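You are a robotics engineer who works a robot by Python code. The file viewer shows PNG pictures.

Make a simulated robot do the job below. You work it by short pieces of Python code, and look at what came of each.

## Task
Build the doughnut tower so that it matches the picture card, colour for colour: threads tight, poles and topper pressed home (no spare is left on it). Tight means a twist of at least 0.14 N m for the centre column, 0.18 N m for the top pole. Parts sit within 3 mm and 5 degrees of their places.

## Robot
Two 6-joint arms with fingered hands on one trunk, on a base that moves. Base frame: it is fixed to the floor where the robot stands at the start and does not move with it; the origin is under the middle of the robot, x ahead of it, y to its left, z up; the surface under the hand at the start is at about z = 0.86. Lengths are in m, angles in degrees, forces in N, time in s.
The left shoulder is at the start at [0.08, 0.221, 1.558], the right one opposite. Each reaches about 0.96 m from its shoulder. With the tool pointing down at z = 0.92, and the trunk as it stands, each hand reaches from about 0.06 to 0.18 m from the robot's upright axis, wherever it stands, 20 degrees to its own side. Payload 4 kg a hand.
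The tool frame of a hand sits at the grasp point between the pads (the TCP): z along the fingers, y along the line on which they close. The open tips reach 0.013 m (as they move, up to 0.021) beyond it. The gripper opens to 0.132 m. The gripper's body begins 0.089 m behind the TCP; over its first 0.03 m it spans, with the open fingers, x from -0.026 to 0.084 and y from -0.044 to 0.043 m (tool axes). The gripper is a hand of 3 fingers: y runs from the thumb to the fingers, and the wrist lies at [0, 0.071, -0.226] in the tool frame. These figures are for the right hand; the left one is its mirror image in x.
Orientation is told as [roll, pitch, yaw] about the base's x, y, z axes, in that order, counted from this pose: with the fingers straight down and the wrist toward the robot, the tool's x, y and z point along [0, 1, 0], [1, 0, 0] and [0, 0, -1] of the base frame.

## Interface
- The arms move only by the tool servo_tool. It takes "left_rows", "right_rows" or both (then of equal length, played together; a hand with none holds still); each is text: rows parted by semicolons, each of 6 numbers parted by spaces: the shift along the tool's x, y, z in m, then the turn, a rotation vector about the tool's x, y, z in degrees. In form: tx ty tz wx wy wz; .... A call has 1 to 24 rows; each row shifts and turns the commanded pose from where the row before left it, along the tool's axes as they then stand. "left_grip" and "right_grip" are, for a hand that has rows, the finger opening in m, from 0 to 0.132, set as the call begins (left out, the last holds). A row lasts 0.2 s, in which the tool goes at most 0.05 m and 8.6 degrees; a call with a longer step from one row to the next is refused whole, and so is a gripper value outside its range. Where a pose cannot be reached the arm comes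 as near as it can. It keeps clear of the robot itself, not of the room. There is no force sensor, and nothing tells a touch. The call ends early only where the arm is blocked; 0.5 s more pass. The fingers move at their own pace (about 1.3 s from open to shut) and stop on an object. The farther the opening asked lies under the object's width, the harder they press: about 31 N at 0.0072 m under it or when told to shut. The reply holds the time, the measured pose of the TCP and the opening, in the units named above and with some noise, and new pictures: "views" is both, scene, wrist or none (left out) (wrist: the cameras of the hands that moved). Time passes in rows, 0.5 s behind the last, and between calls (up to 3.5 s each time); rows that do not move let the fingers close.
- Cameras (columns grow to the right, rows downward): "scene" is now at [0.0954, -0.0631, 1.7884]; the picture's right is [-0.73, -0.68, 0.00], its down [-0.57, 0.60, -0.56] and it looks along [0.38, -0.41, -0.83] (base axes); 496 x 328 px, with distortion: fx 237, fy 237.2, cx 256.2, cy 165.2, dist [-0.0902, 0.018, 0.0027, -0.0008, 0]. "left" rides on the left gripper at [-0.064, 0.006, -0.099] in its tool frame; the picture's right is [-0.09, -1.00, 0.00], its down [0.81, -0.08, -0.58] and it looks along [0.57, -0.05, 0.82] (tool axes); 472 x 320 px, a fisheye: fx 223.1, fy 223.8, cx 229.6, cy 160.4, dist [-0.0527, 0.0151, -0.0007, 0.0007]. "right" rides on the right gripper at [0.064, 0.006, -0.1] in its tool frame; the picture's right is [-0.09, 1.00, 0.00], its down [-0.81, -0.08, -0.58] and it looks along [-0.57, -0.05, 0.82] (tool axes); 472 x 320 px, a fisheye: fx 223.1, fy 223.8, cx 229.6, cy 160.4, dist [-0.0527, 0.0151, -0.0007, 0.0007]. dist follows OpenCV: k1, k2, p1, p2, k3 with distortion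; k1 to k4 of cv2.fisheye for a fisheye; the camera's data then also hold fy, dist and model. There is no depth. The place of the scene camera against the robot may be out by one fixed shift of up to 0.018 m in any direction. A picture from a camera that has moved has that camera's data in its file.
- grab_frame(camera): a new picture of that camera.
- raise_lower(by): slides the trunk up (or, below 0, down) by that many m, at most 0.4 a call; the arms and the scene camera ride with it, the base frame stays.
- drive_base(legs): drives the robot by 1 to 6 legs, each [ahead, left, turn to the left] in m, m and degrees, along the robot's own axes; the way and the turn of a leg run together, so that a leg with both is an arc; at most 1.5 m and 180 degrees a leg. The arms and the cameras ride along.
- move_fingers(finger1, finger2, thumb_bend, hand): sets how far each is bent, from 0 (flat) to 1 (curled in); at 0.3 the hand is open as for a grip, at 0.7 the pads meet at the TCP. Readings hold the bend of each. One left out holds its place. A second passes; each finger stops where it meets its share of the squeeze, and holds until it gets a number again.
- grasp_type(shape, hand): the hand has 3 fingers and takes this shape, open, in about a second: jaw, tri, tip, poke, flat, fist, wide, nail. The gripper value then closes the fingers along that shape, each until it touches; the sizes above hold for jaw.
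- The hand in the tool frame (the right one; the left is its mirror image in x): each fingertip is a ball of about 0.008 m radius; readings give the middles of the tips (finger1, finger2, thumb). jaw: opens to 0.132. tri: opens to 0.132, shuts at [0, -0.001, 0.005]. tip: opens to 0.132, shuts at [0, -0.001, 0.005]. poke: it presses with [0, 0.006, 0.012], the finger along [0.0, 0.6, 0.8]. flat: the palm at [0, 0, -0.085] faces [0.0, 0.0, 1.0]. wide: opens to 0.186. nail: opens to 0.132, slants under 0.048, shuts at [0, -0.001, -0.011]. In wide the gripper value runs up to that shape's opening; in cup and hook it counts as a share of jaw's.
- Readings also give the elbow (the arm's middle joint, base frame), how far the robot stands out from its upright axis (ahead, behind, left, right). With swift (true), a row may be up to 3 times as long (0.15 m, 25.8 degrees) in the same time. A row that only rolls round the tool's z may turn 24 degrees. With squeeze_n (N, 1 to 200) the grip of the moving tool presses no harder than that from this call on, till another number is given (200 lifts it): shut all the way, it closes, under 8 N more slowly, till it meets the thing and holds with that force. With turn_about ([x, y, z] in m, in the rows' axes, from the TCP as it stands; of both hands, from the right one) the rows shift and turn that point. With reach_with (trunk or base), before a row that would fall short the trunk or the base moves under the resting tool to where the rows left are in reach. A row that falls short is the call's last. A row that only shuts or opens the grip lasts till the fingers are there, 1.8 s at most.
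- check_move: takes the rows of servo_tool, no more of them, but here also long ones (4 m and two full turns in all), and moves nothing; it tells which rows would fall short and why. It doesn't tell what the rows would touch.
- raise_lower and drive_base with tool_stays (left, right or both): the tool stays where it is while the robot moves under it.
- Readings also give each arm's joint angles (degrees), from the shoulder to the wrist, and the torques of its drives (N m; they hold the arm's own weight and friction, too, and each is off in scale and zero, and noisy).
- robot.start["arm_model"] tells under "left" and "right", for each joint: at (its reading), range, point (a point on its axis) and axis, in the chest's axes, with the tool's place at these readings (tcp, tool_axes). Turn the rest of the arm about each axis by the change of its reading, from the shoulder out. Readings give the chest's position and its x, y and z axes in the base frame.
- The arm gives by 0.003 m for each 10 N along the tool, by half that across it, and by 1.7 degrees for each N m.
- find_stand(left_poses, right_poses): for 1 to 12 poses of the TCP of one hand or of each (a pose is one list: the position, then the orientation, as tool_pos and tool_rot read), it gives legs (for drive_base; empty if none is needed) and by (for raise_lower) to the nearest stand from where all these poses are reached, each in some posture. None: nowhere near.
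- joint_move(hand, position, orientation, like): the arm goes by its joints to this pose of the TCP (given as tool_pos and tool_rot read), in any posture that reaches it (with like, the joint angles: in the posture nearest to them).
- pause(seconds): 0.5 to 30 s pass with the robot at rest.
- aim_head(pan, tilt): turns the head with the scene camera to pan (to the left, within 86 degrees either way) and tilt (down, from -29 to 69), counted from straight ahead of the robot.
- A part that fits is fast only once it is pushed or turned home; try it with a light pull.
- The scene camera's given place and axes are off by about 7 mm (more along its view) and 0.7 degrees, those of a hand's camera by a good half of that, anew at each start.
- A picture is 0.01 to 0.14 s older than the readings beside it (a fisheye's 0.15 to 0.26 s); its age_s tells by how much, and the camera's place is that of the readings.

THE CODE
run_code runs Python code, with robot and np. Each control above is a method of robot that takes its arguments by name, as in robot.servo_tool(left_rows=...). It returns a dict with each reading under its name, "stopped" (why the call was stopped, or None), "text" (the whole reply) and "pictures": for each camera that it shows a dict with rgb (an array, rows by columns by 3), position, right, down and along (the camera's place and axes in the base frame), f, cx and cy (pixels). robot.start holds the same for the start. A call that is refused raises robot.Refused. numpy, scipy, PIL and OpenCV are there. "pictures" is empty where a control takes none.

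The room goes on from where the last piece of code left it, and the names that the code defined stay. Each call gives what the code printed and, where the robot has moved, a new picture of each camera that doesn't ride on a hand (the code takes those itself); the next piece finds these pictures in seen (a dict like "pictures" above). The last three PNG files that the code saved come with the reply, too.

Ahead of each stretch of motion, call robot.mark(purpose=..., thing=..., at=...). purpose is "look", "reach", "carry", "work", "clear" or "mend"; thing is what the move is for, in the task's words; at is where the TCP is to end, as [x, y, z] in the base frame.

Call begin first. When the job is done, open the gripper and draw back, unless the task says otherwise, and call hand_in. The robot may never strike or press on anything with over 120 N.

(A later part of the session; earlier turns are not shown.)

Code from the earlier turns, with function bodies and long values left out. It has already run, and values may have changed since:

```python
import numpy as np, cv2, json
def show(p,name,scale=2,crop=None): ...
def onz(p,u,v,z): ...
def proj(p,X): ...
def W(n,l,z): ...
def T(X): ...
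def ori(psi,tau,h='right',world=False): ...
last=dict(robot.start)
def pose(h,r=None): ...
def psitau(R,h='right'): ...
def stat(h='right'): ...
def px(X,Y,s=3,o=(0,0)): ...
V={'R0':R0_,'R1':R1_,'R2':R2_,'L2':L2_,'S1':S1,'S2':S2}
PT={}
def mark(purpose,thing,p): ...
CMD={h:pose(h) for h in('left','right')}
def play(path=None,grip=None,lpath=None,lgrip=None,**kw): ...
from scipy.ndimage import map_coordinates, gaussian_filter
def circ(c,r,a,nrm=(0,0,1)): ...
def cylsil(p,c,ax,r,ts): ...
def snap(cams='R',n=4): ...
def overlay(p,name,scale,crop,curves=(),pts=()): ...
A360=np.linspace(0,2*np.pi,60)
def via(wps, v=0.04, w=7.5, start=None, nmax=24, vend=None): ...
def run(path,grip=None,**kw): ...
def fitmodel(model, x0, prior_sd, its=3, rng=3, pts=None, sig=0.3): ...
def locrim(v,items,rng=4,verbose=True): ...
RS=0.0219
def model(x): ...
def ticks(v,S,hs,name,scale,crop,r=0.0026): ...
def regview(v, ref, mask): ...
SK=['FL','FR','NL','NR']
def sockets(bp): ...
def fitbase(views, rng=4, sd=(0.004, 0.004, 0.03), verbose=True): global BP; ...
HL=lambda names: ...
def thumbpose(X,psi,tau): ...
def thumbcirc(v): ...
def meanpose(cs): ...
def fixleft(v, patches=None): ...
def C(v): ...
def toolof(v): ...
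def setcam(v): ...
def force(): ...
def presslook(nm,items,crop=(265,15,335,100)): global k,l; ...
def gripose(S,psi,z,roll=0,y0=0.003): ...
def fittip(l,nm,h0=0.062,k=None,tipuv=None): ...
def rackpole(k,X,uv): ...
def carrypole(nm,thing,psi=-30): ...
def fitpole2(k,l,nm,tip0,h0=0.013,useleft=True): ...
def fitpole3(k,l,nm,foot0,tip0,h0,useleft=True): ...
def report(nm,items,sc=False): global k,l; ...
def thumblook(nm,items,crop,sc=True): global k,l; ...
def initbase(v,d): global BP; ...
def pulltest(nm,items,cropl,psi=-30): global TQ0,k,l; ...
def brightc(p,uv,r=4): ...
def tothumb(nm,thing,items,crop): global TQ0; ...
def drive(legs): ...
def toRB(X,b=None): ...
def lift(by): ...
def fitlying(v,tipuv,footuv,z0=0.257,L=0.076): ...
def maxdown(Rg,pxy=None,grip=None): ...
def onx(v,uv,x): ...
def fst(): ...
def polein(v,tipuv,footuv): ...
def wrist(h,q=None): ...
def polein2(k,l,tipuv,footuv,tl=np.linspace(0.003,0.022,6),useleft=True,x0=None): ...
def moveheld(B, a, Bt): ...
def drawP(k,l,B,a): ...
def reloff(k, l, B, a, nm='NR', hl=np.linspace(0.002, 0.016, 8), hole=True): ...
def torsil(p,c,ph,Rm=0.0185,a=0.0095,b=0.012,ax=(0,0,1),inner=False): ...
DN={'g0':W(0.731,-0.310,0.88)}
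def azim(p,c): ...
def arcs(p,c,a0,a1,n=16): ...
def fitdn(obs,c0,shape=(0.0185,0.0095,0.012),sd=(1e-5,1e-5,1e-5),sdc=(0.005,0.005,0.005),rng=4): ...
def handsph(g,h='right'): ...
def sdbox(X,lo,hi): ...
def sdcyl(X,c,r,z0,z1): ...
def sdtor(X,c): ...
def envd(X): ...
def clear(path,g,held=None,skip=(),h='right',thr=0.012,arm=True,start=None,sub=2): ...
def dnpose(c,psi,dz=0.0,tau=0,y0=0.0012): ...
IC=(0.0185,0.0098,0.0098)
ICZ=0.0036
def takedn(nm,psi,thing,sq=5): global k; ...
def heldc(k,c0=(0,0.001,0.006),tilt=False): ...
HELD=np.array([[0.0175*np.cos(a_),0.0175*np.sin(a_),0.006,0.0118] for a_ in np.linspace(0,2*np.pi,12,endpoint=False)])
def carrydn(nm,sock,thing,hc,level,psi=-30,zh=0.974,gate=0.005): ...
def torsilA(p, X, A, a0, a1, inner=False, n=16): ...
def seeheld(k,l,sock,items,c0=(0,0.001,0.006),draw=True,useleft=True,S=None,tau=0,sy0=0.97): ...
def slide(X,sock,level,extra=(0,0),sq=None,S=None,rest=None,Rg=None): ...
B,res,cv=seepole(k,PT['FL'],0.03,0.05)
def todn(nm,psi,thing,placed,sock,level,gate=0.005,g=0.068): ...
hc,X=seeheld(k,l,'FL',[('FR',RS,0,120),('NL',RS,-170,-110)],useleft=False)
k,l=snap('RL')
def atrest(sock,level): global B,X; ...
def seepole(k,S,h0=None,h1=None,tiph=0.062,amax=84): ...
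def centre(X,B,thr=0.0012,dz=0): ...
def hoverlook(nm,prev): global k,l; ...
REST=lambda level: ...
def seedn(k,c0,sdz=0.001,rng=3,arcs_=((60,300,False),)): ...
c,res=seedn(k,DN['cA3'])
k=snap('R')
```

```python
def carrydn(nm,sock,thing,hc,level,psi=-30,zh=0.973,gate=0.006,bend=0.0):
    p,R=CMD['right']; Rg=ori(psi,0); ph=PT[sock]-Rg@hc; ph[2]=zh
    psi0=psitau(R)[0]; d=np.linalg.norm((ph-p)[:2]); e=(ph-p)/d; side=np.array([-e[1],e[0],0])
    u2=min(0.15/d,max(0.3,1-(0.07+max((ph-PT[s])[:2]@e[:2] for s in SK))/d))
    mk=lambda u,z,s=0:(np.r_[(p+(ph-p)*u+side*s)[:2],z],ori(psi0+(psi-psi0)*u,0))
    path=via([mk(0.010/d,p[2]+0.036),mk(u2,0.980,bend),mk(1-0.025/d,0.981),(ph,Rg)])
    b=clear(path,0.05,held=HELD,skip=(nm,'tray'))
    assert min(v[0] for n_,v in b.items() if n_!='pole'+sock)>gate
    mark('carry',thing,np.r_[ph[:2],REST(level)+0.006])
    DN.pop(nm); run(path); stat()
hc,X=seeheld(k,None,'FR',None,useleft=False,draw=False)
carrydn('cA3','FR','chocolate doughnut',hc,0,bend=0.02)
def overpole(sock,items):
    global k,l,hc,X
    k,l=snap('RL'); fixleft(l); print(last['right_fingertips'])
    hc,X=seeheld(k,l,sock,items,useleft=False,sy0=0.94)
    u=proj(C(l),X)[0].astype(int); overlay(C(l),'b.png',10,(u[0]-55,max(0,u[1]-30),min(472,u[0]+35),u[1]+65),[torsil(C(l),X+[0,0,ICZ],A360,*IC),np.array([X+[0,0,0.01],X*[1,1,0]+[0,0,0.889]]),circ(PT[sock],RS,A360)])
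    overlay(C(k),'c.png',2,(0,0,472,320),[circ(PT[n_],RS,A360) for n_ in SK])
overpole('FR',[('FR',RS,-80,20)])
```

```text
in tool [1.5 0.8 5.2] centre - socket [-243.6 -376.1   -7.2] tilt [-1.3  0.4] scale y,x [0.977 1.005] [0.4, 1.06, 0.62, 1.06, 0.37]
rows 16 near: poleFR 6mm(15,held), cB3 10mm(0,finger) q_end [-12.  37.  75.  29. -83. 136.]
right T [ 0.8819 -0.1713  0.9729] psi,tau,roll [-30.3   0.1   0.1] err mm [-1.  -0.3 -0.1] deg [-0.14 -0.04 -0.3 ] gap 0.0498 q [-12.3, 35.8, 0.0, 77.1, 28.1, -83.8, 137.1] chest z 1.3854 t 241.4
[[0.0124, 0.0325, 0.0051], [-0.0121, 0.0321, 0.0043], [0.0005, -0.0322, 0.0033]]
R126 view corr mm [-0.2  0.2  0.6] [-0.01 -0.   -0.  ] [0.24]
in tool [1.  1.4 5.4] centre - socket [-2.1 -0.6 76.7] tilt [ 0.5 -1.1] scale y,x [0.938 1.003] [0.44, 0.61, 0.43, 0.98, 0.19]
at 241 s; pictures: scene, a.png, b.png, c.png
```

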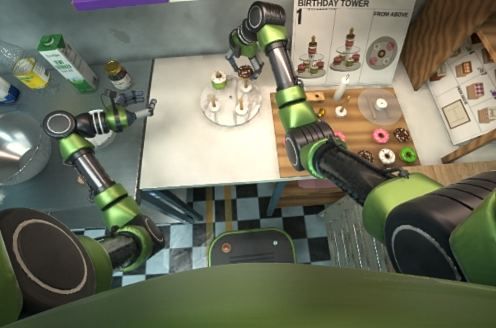

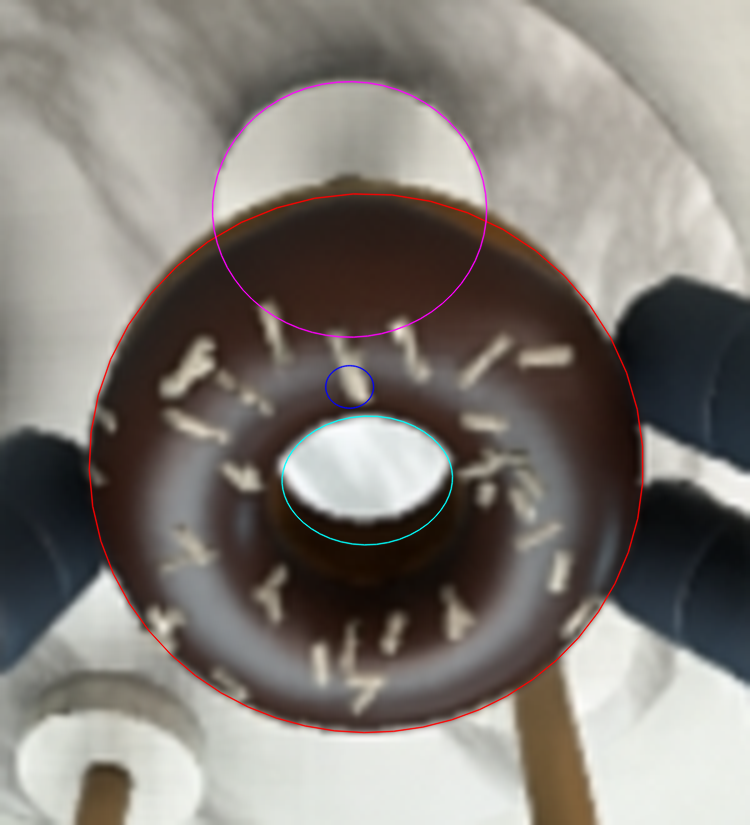

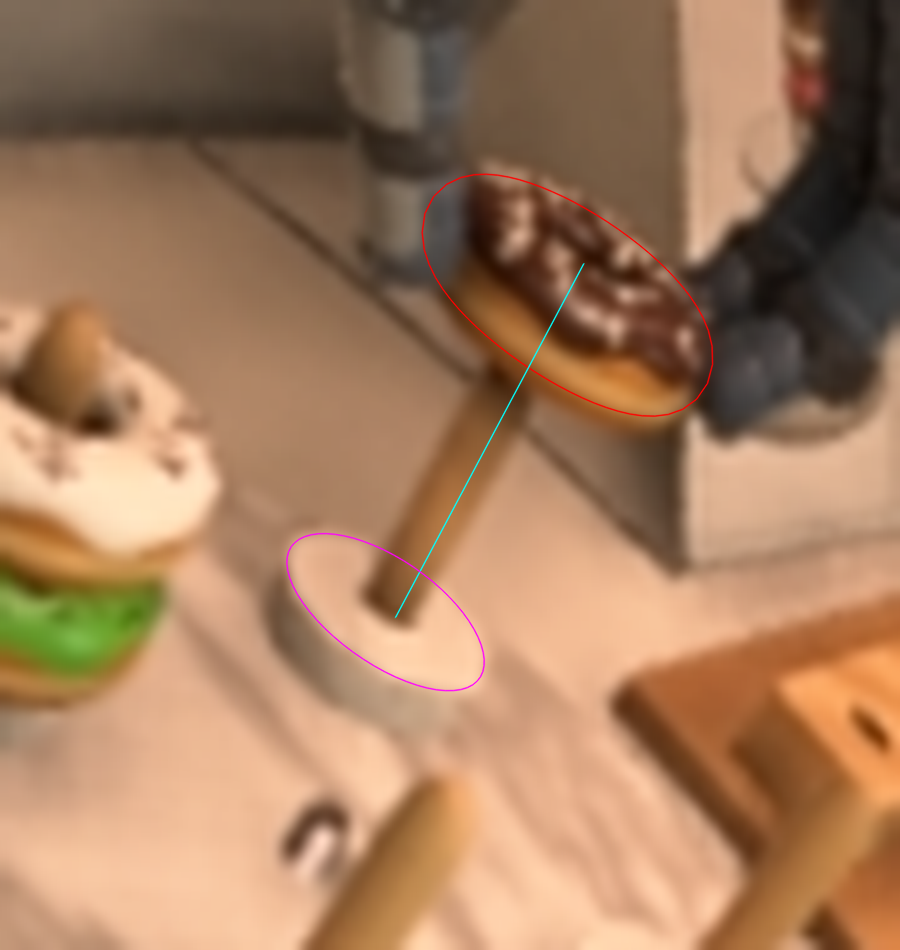

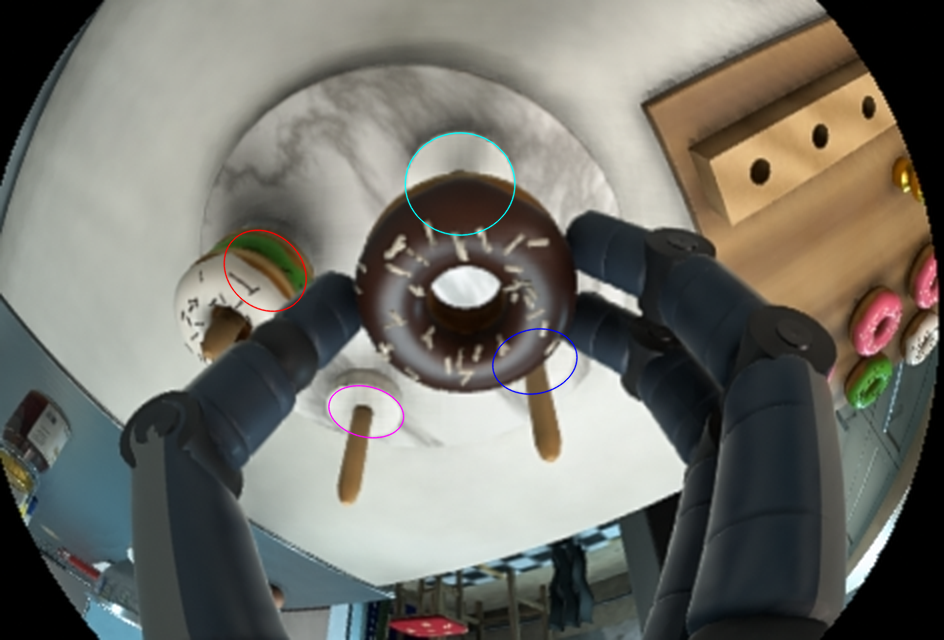

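```python
slide(X,'FR',0,extra=(-0.0005,-0.0003),rest=REST(0)+0.001)
k,l=snap('RL'); fixleft(l); atrest('FR',0)
```

```text
right T [ 0.8865 -0.1703  0.9081] psi,tau,roll [-30.3   0.1   0.1] err mm [ 2.   0.5 -1. ] deg [-0.14 -0.04 -0.3 ] gap 0.0494 q [-12.2, 34.1, 0.0, 69.0, 29.0, -75.4, 132.4] chest z 1.3854 t 243.3
[[0.0124, 0.0325, 0.0051], [-0.0121, 0.0321, 0.0043], [-0.0001, -0.0322, 0.0041]]
pole [ 1.7 -0.6  0. ] [0.45, 0.57, 0.43]
in tool [0.4 1.2 7.5] centre - socket [ 0.7  0.6 11.9] tilt [ 8.9 -7. ] scale y,x [0.947 0.991] [0.67, 0.91, 0.93, 0.76, 1.15]
at 243 s; pictures: scene, a.png, b.png
```

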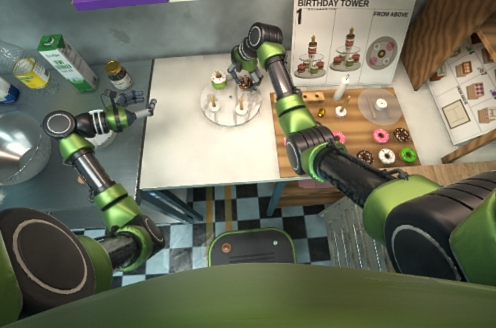

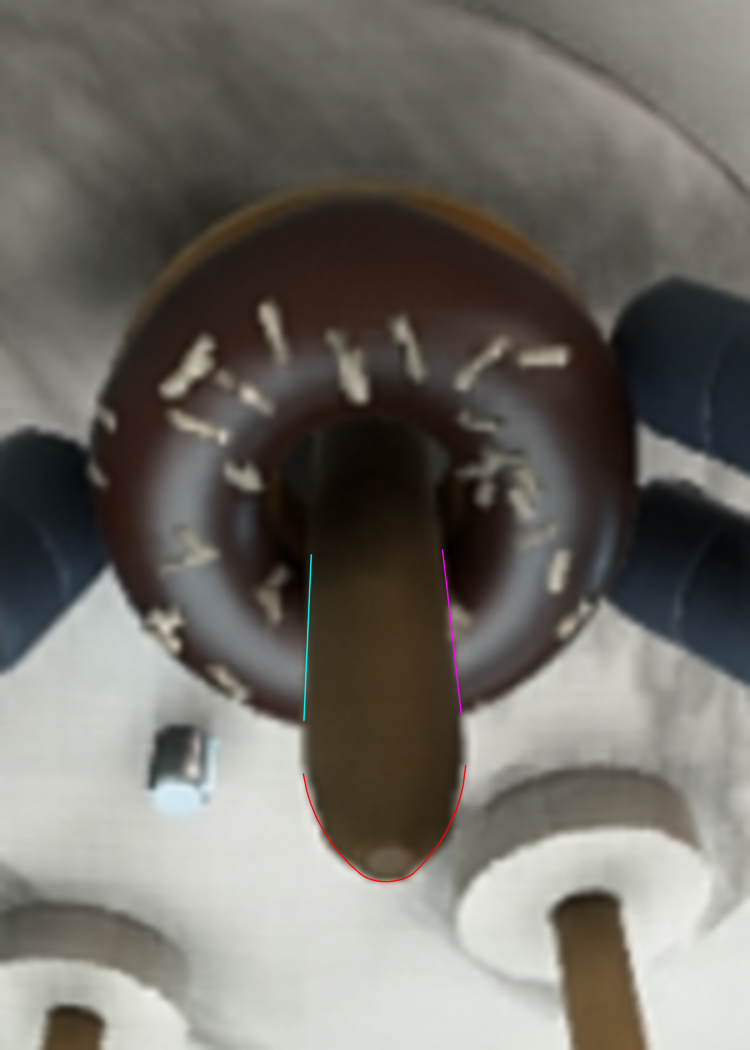

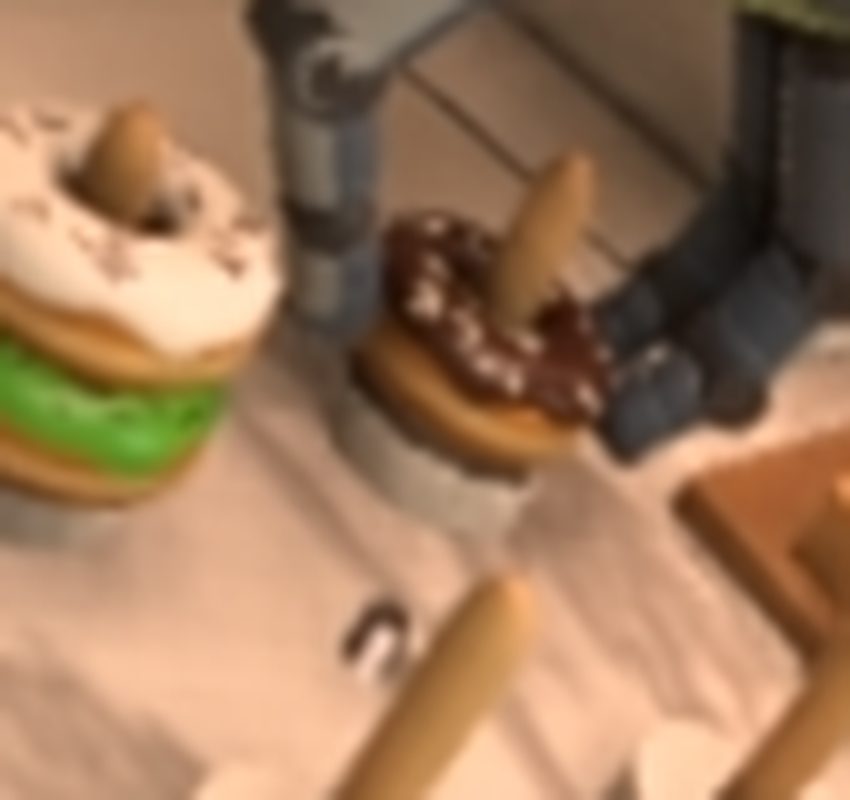

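```python
def atrest(sock,level):
    global B,X
    B,res,cv=seepole(k,PT[sock],0.028+0.018*level,None); pt,Rt=toolof(k); X=pt+Rt@hc
    print('pole',(T(B-PT[sock])*1000).round(1),res,'doughnut - pole',(T(X-B)*1000).round(1),'in tool',((X-B)@Rt*1000).round(1))
    overlay(C(k),'a.png',4,(160,50,310,260),cv+[torsilA(C(k),X,Rt@np.diag([1,-0.94,-1]),0,360,i,50) for i in(False,True)])
    u=proj(C(l),X)[0].astype(int); show(V[l],'b.png',8,(u[0]-45,max(0,u[1]-35),min(472,u[0]+40),u[1]+45))
atrest('FR',0)
todn('pA0',-45,'pink doughnut','FR0','FR',0)
hoverlook('pA0',['FR0'])
```

```text
pole [ 1.7 -0.6  0. ] [0.45, 0.57, 0.43] doughnut - pole [ 1.1  0.1 14.1] in tool [  1.   -0.6 -14.1]
rows 13 near: FL1 9mm(0,finger) q_end [  0.  -6. 125.  27. -89. 142.]
right T [ 0.6449 -0.31    0.9207] psi,tau,roll [-45.1   0.   -0.1] err mm [ 1.  -0.9  0.7] deg [ 0.07 -0.07 -0.1 ] gap 0.0656 q [0.8, -5.7, 0.0, 125.8, 27.3, -89.4, 142.0] chest z 1.3847 t 246.4
at 246 s; pictures: scene, a.png, b.png
```

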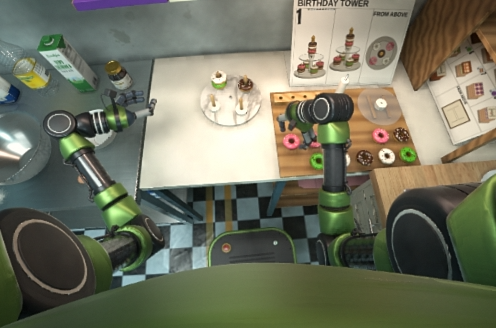

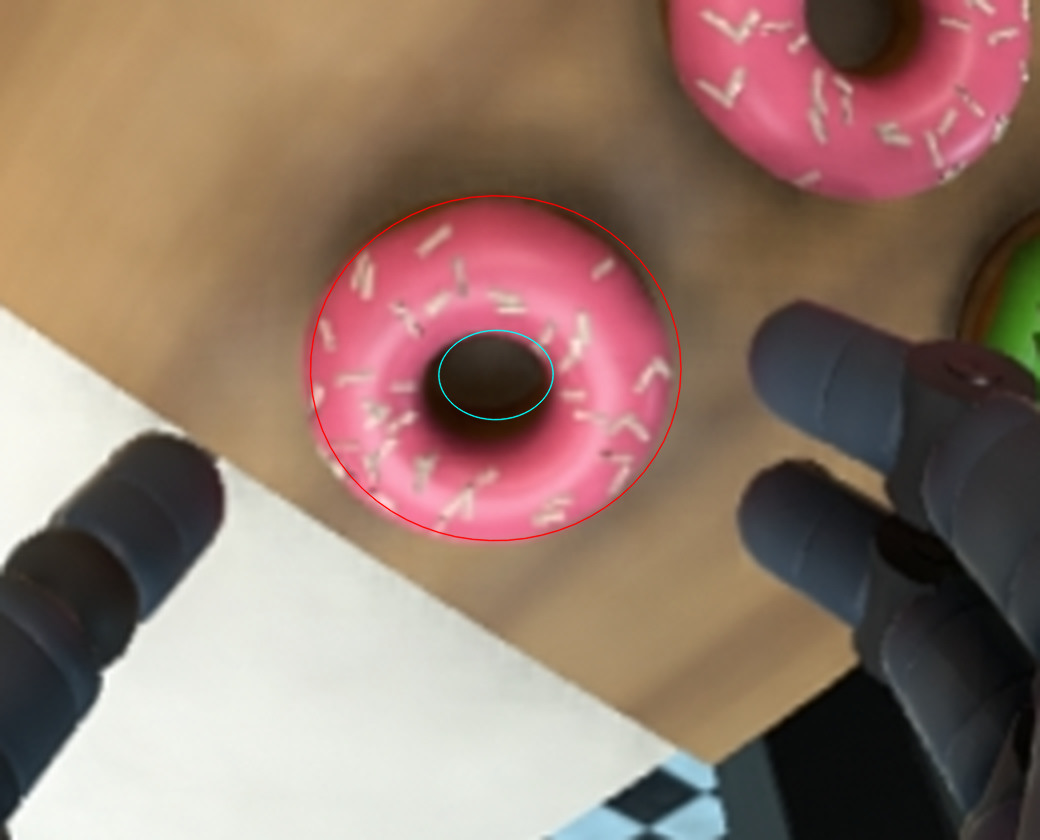

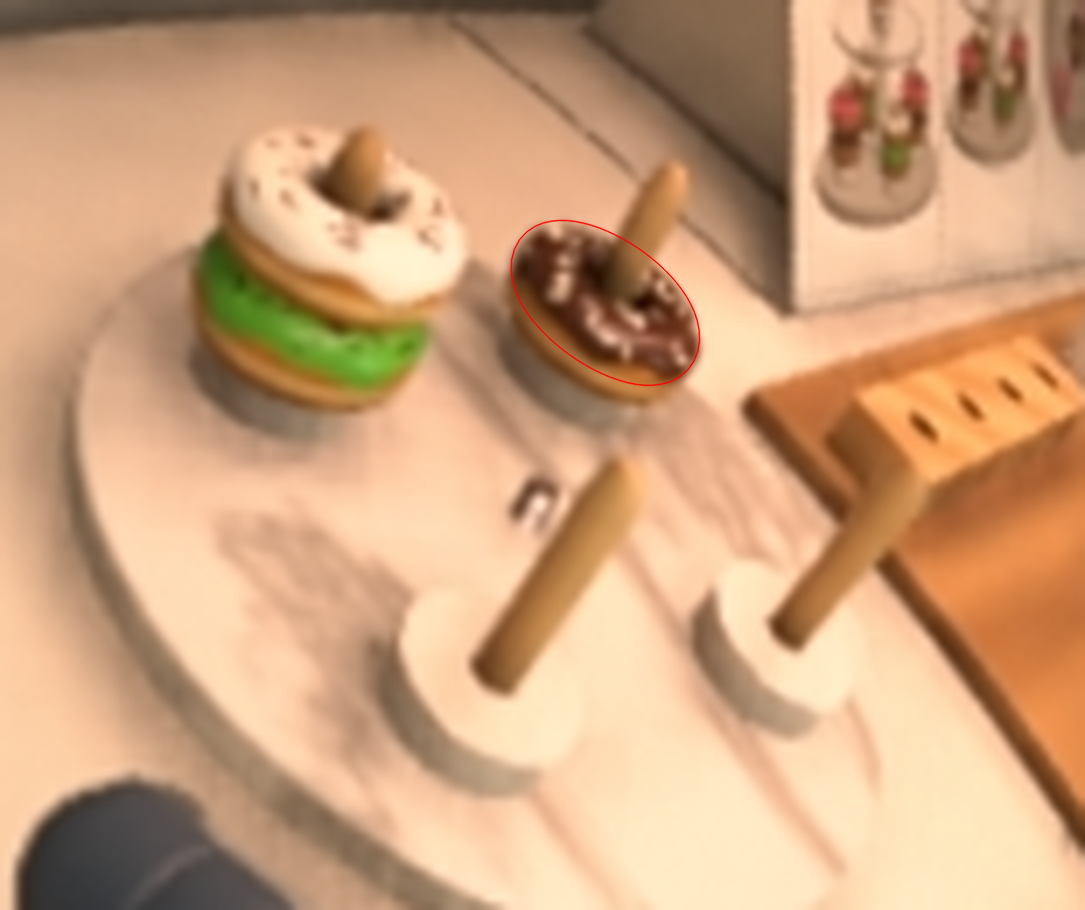

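```python
takedn('pA0',-45,'pink doughnut',sq=2.5)
assert 0.046<last['right_finger_gap']<0.056
k=snap('R'); hc,X=seeheld(k,None,'FR',None,useleft=False,draw=False)
carrydn('pA0','FR','pink doughnut',hc,1)
overpole('FR',[('NL',RS,-110,10)])
```

```text
pA0 seen - noted [-0.1  3.1 -2.5] [0.72] hand off [ 2.1 -1.3  0.1] [ 1.  -0.9  0.7]
right T [ 0.6418 -0.3062  0.8883] psi,tau,roll [-45.1   0.    0. ] err mm [ 0.2 -1.5 -0.5] deg [ 0.   0.  -0.1] gap 0.0508 q [-0.3, -8.0, 0.0, 122.4, 26.9, -84.0, 140.2] chest z 1.3847 t 249.0
[[0.0122, 0.0349, 0.0047], [-0.0117, 0.0324, 0.0044], [-0.0003, -0.0335, 0.0042]]
in tool [3.  1.  5.6] centre - socket [-241.4 -135.6   -8.2] tilt [0.4 0. ] scale y,x [0.991 1.003] [0.39, 0.52, 0.53, 0.45, 0.19]
rows 11 near: poleFR 5mm(10,held) q_end [-12.  37.  75.  29. -83. 136.]
right T [ 0.8817 -0.1714  0.9731] psi,tau,roll [-30.3  -0.2  -0.1] err mm [-0.  -1.3  0.1] deg [ 0.19  0.12 -0.3 ] gap 0.0492 q [-12.1, 35.7, 0.0, 77.2, 28.5, -83.8, 137.2] chest z 1.3836 t 251.7
[[0.0121, 0.0338, 0.0064], [-0.0123, 0.0312, 0.0052], [0.0001, -0.0334, 0.0044]]
R130 view corr mm [-2.4 -2.5  0.4] [-0.02  0.05 -0.01] [0.19]
in tool [4.5 1.1 2.9] centre - socket [-1.2 -4.8 80.9] tilt [-1.4  3.1] scale y,x [0.917 1.009] [0.31, 0.5, 0.3, 0.41, 1.49]
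at 252 s; pictures: scene, a.png, b.png, c.png
```

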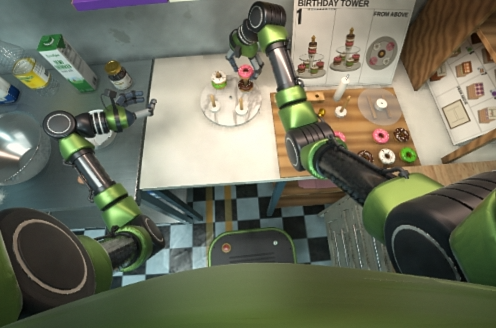

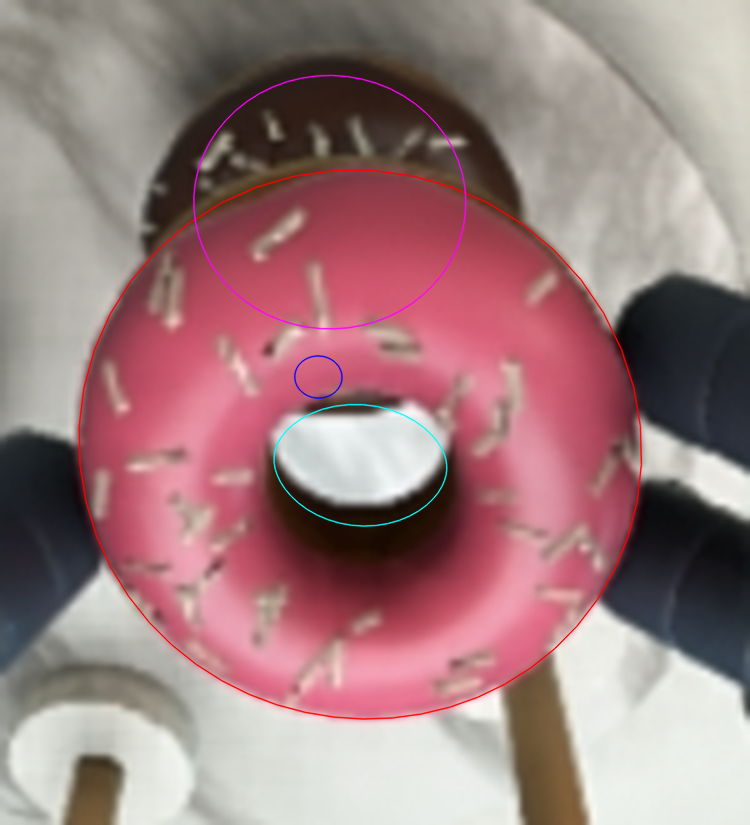

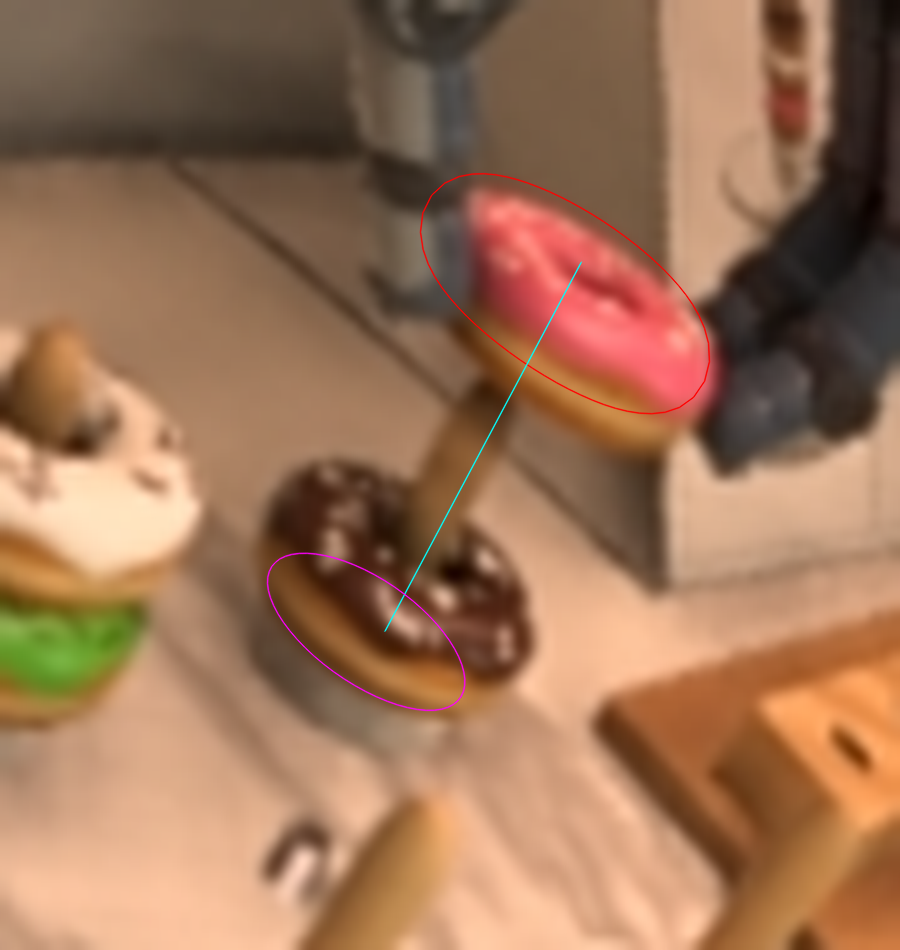

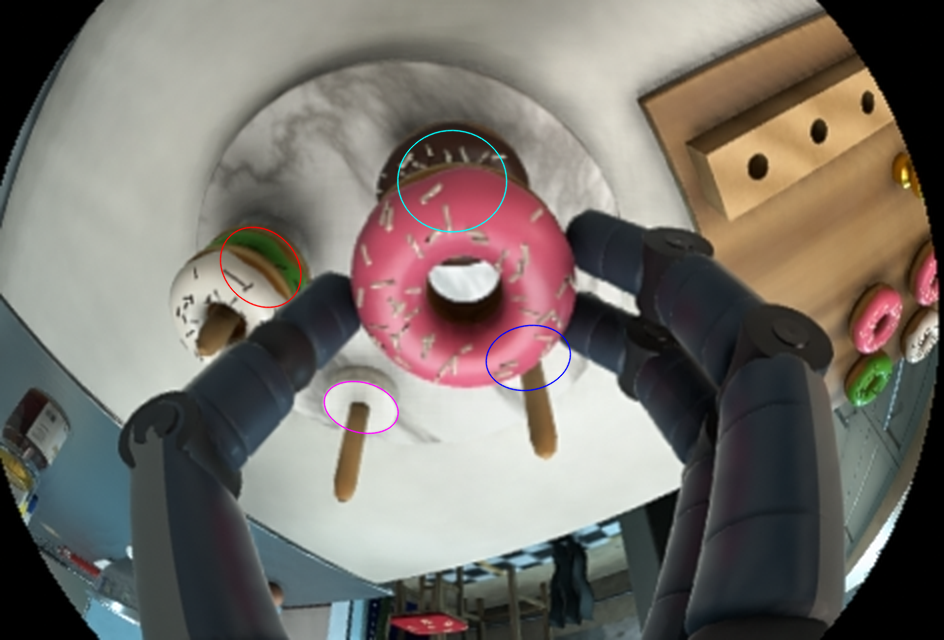

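```python
hc=np.array([0.003,0.0011,0.0056]); pt,Rt=toolof(k); X=pt+Rt@hc; print((T(X-PT['FR'])*1000).round(1))
slide(X,'FR',1,extra=(-0.0008,-0.0008),rest=REST(1)+0.001)
k,l=snap('RL'); fixleft(l); atrest('FR',1)
```

```text
[-2.5 -4.  78.2]
right T [ 0.8828 -0.168   0.9327] psi,tau,roll [-30.3  -0.1  -0.2] err mm [-0.6 -1.1  0.7] deg [ 0.22 -0.01 -0.3 ] gap 0.0488 q [-12.4, 34.4, 0.0, 72.5, 28.9, -78.3, 134.5] chest z 1.3836 t 253.2
[[0.0115, 0.0328, 0.0042], [-0.0123, 0.0312, 0.0052], [0.0001, -0.0325, 0.0034]]
pole [-2.4 -0.1  0. ] [0.93] doughnut - pole [ 3.3  2.5 36.4] in tool [  1.5  -4.  -36.4]
at 253 s; pictures: scene, a.png, b.png
```

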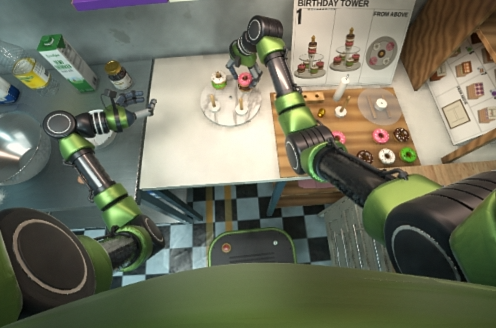

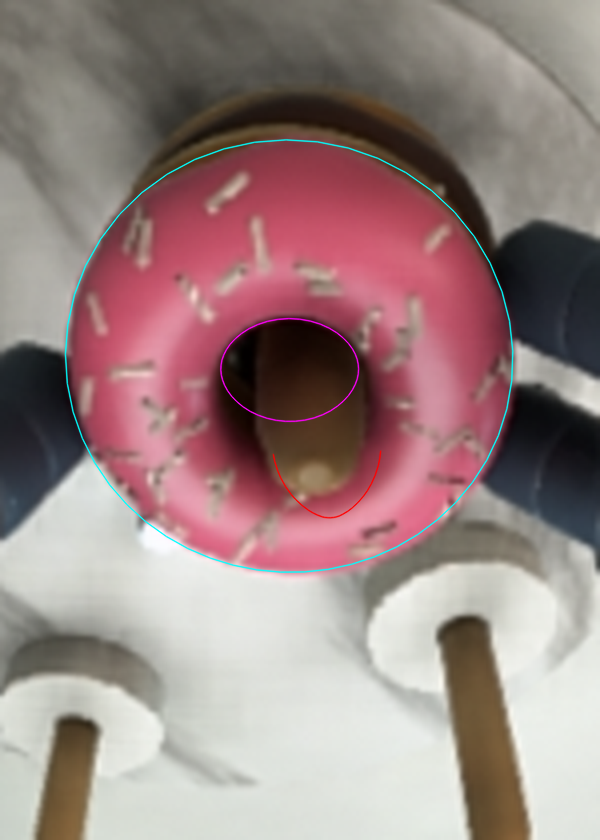

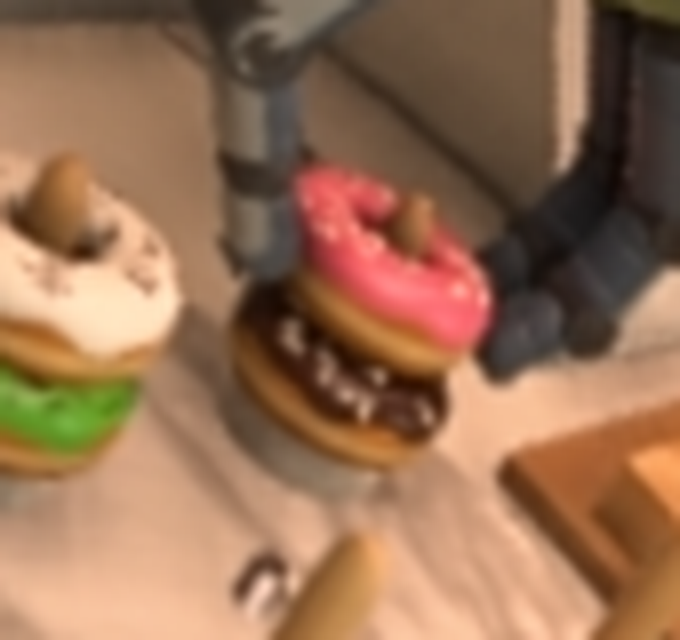

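```python
def bytip(sock,uv,tiph=0.062,S=None):
    global B,X
    S=PT[sock] if S is None else S
    pt,Rt=toolof(k); B=onz(C(k),*uv,S[2]+tiph)-[0,0,tiph]; X=pt+Rt@hc
    print('pole',(T(B-S)*1000).round(1),'doughnut - pole',(T(X-B)*1000).round(1),'in tool',((X-B)@Rt*1000).round(1))
locrim(k,[('NL',RS,-110,10),('NR',RS,-70,50)])
bytip('FR',px(314,475,4,(160,50)))
```

```text
R131 view corr mm [-1.2 -0.7  0.9] [-0.02  0.02 -0.01] [0.13, 0.2]
pole [-0.7 -1.   0. ] doughnut - pole [ 0.3  2.7 37.3] in tool [ -1.1  -2.7 -37.3]
at 253 s; pictures: none, as the robot has not moved
```

```python
p,R=CMD['right']; play([(p+W(-0.0006,-0.0022,-0.001),R)])
def seedn(k,c0,sdz=1e-5,rng=3,arcs_=((60,300,False),)):
    c=C(k); im=np.stack([gaussian_filter(np.asarray(c['rgb'],float)[...,i],0.8) for i in range(3)],-1)
    c0=np.array(c0)+[0,0,0.5*(toolof(k)[0][2]-pose('right')[0][2])-0.0005]
    X0=torsil(c,c0+[0,0,ICZ],arcs(c,c0,50,310,40),*IC); best=(-1,None)
    f=lambda q:np.stack([map_coordinates(im[...,i],[q[:,1],q[:,0]],order=1,mode='nearest') for i in range(3)],-1)
    for dn in np.arange(-0.007,0.0071,0.001):
        for dl in np.arange(-0.007,0.0071,0.001):
            uv=proj(c,X0+W(dn,dl,0)); nv=uv-uv.mean(0); nv/=np.linalg.norm(nv,axis=1)[:,None]
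            s=np.sqrt(np.linalg.norm(f(uv+1.2*nv)-f(uv-1.2*nv),axis=1)).sum()
            if s>best[0]: best=(s,W(dn,dl,0))
    x,res=fitdn([(k,)+a for a in arcs_],c0+best[1]+[0,0,ICZ],shape=IC,sd=(0.0005,1e-5,1e-5),sdc=(.004,.004,sdz),rng=rng)
    return x[:3]-[0,0,ICZ],res
todn('gB1',-45,'green doughnut','FR1','FR',1)
hoverlook('gB1',['FR0','FR1'])
```

```text
rows 15 near: nothing q_end [ 19. -16. 135.  36. -97. 128.]
right T [ 0.5649 -0.3895  0.9199] psi,tau,roll [-45.2   0.   -0.3] err mm [ 0.1 -0.3 -0.1] deg [ 0.21 -0.21 -0.2 ] gap 0.067 q [19.4, -16.3, 0.0, 135.2, 35.8, -96.9, 127.7] chest z 1.3841 t 257.4
at 257 s; pictures: scene, a.png, b.png
```

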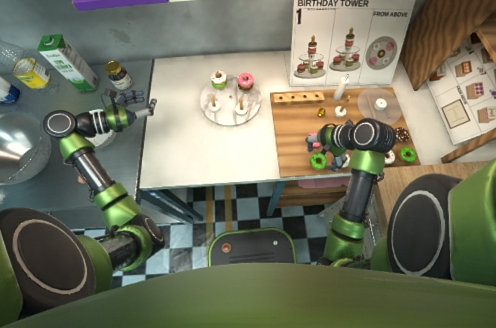

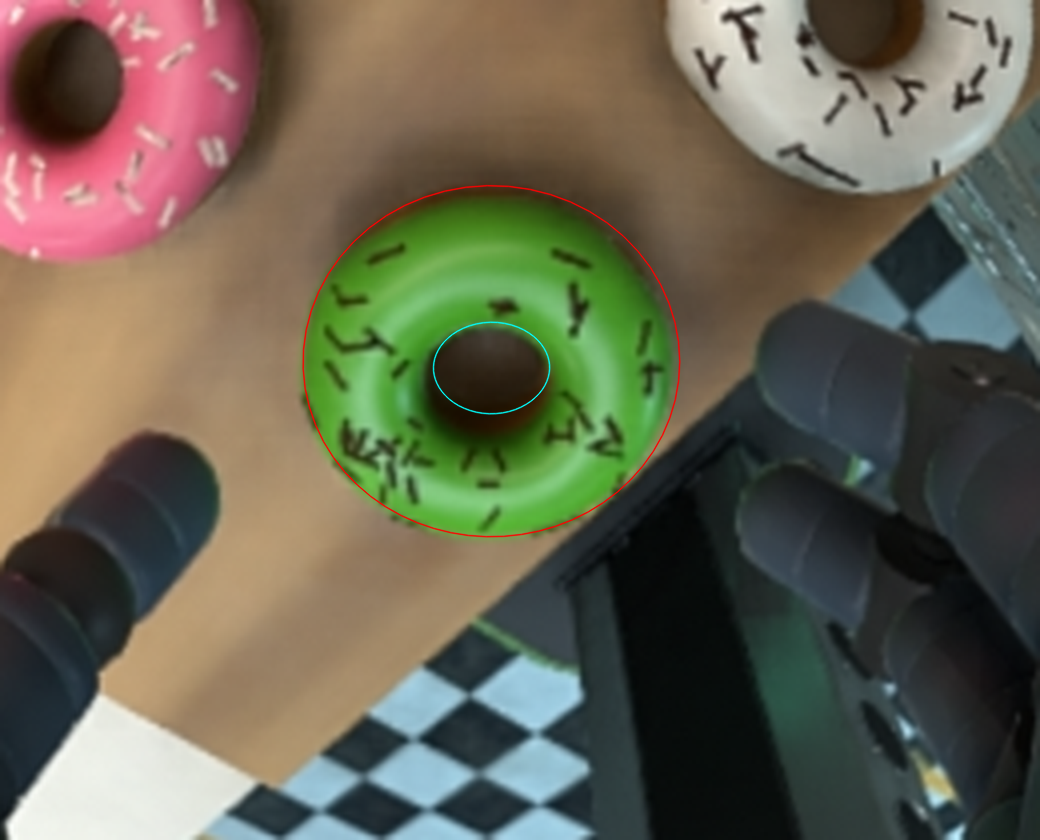

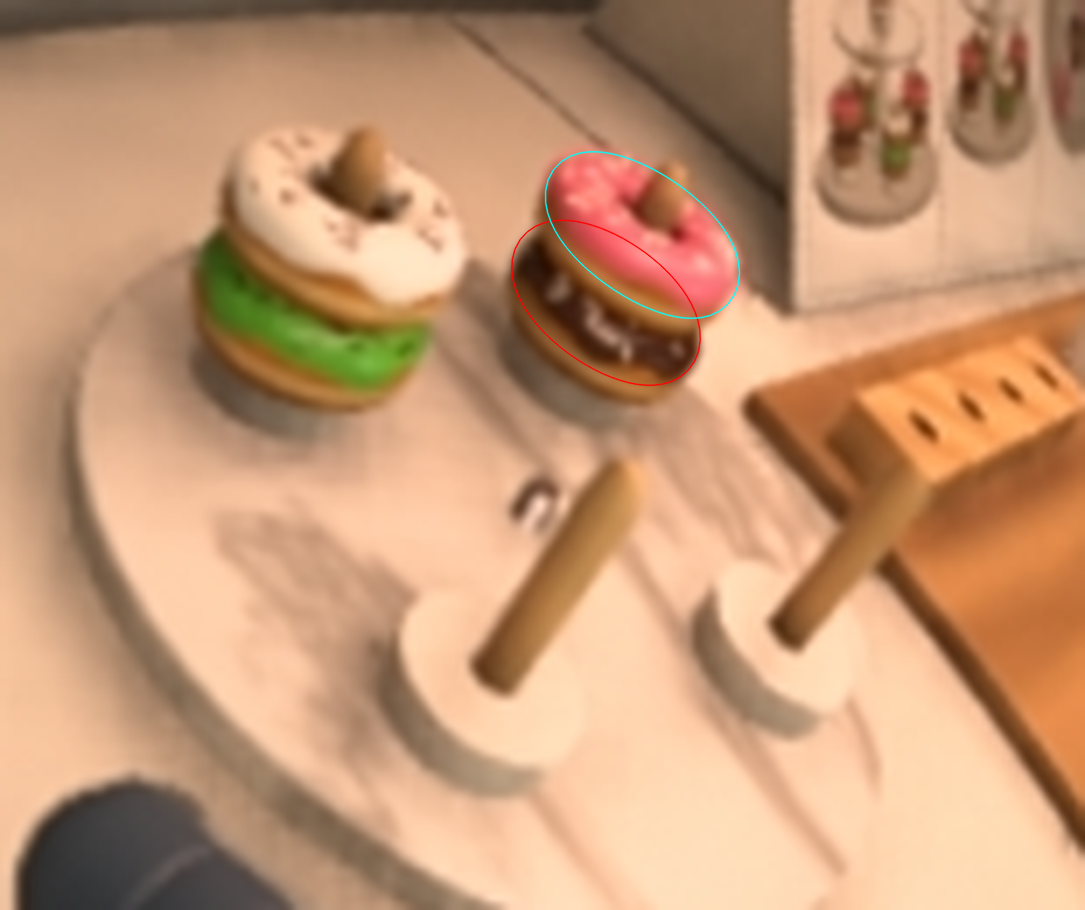

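```python
def overpole(sock,items):
    global k,l,hc,X
    k,l=snap('RL'); fixleft(l)
    h2,X=seeheld(k,l,sock,items,useleft=False,sy0=0.94,c0=hc)
    cam=np.array([0.064,0.006,-0.0995]); h2=cam+(h2-cam)*(hc[2]-cam[2])/(h2[2]-cam[2]); hc=(hc+h2)/2
    pt,Rt=toolof(k); X=pt+Rt@hc; print('hc',(hc*1000).round(1),'offset',(T(X-PT[sock])*1000).round(1))
    u=proj(C(l),X)[0].astype(int); overlay(C(l),'b.png',8,(u[0]-65,max(0,u[1]-30),min(472,u[0]+35),u[1]+70),[torsil(C(l),X+[0,0,ICZ],A360,*IC),np.array([X+[0,0,0.01],X*[1,1,0]+[0,0,0.889]]),circ(PT[sock],RS,A360)])
    overlay(C(k),'c.png',2,(0,0,472,320),[circ(PT[n_],RS,A360) for n_ in SK])
takedn('gB1',-45,'green doughnut',sq=2.5)
assert 0.046<last['right_finger_gap']<0.056
k=snap('R'); hc,X=seeheld(k,None,'NR',None,useleft=False,draw=False)
carrydn('gB1','NR','green doughnut',hc,0)
overpole('NR',[('NR',RS,-80,20),('NL',RS,-90,0)])
```

```text
gB1 seen - noted [-0.4  1.4 -1.1] [0.64] hand off [ 0.3 -0.3 -1.4] [ 0.1 -0.3 -0.1]
right T [ 0.5648 -0.3889  0.8894] psi,tau,roll [-45.2   0.    0. ] err mm [ 0.6 -1.5  0. ] deg [ 0.   0.  -0.2] gap 0.05 q [19.1, -18.0, 0.0, 131.2, 35.4, -92.1, 124.6] chest z 1.3841 t 260.3
[[0.0119, 0.0333, 0.0049], [-0.012, 0.0345, 0.0051], [0.0004, -0.0343, 0.0036]]
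in tool [-1.   0.4  6.6] centre - socket [-221.  -238.7   -6.2] tilt [0.1 0.5] scale y,x [0.979 0.996] [0.35, 0.39, 0.28, 0.44, 0.15]
rows 12 near: poleNR 6mm(11,held) q_end [-17.  24.  97.  26. -89. 144.]
right T [ 0.7893 -0.1518  0.9732] psi,tau,roll [-30.4   0.2   0.2] err mm [ 2.  -1.4  0.2] deg [-0.27 -0.07 -0.4 ] gap 0.0492 q [-16.8, 23.3, 0.0, 98.0, 25.6, -89.6, 144.5] chest z 1.3847 t 263.3
R134 view corr mm [-1.4 -1.9  1.1] [-0.01  0.05 -0.08] [0.3, 0.25]
in tool [-1.1  0.4  6.5] centre - socket [-0.1 -3.8 77.1] tilt [ 0.4 -0.3] scale y,x [0.927 0.999] [0.5, 0.42, 0.5, 0.56, 0.72]
hc [-1.1  0.4  6.6] offset [-0.1 -3.8 77. ]
at 263 s; pictures: scene, a.png, b.png, c.png
```

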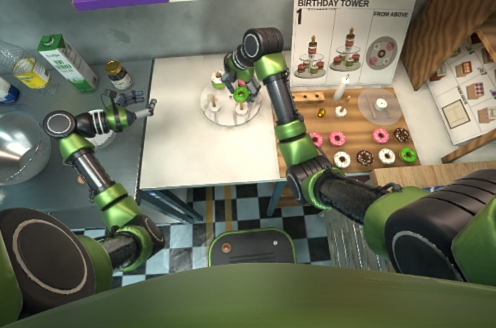

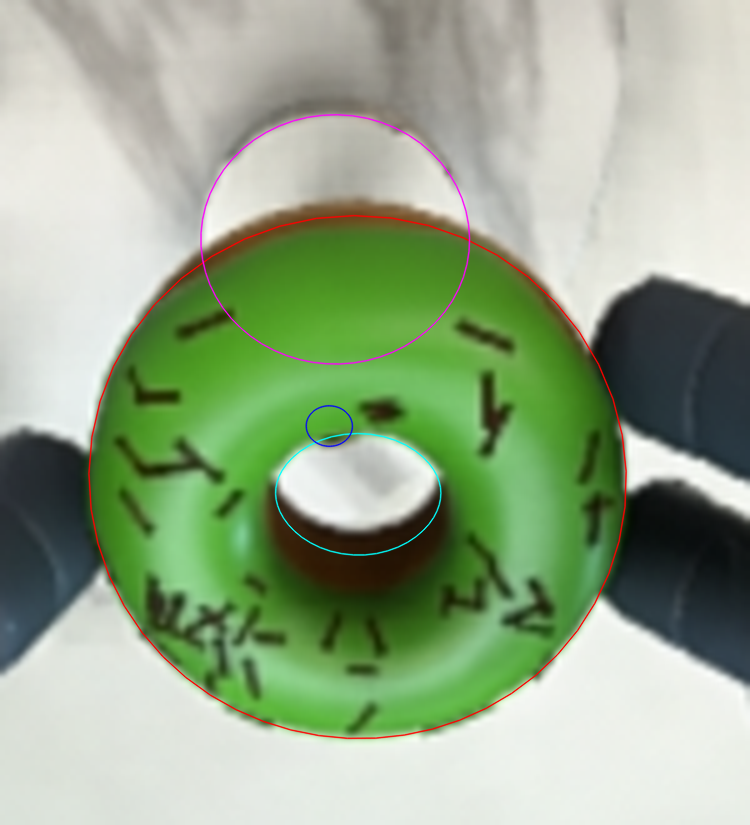

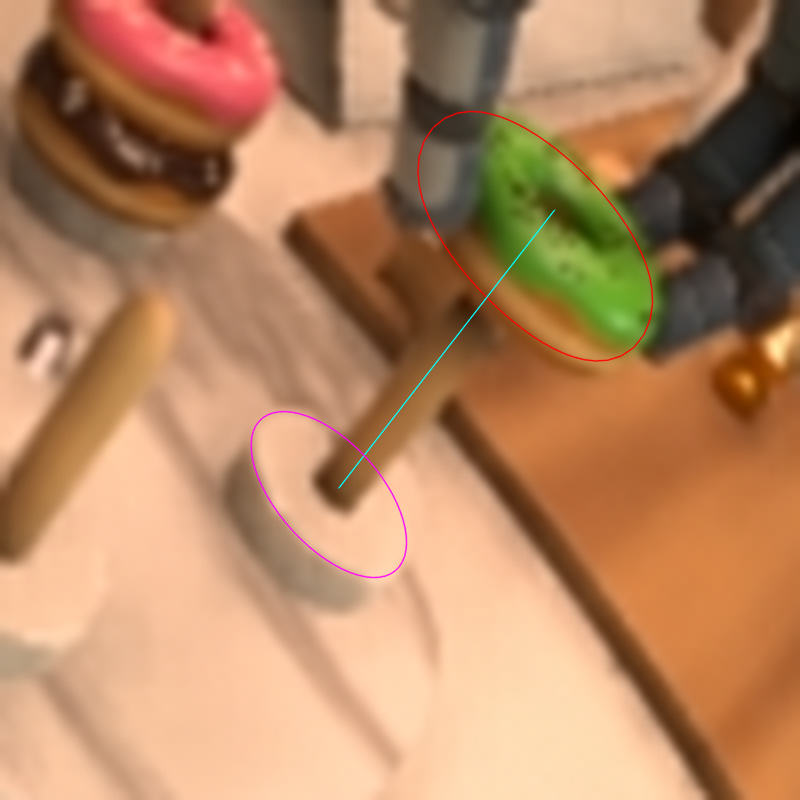

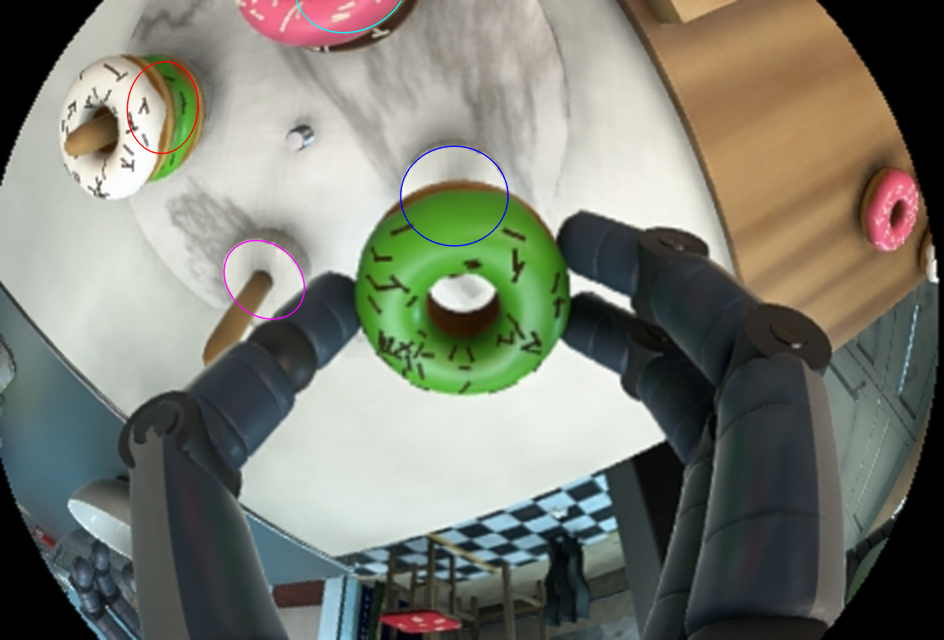

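```python
slide(X,'NR',0,extra=(-0.0003,-0.0016),rest=REST(0)+0.001)
k,l=snap('RL'); fixleft(l); atrest('NR',0)
```

```text
right T [ 0.7877 -0.1486  0.9095] psi,tau,roll [-30.4   0.2   0.1] err mm [ 0.6 -0.4  0.3] deg [-0.19 -0.12 -0.4 ] gap 0.0492 q [-17.2, 19.8, 0.0, 91.8, 25.8, -80.6, 140.6] chest z 1.3847 t 265.1
[[0.0121, 0.0307, 0.0054], [-0.0121, 0.0324, 0.0054], [-0.0004, -0.0325, 0.003]]
pole [2.3 0.5 0. ] [0.49, 0.38, 0.49] doughnut - pole [-0.7  0.8 12.1] in tool [ -1.   -0.3 -12.1]
at 265 s; pictures: scene, a.png, b.png
```

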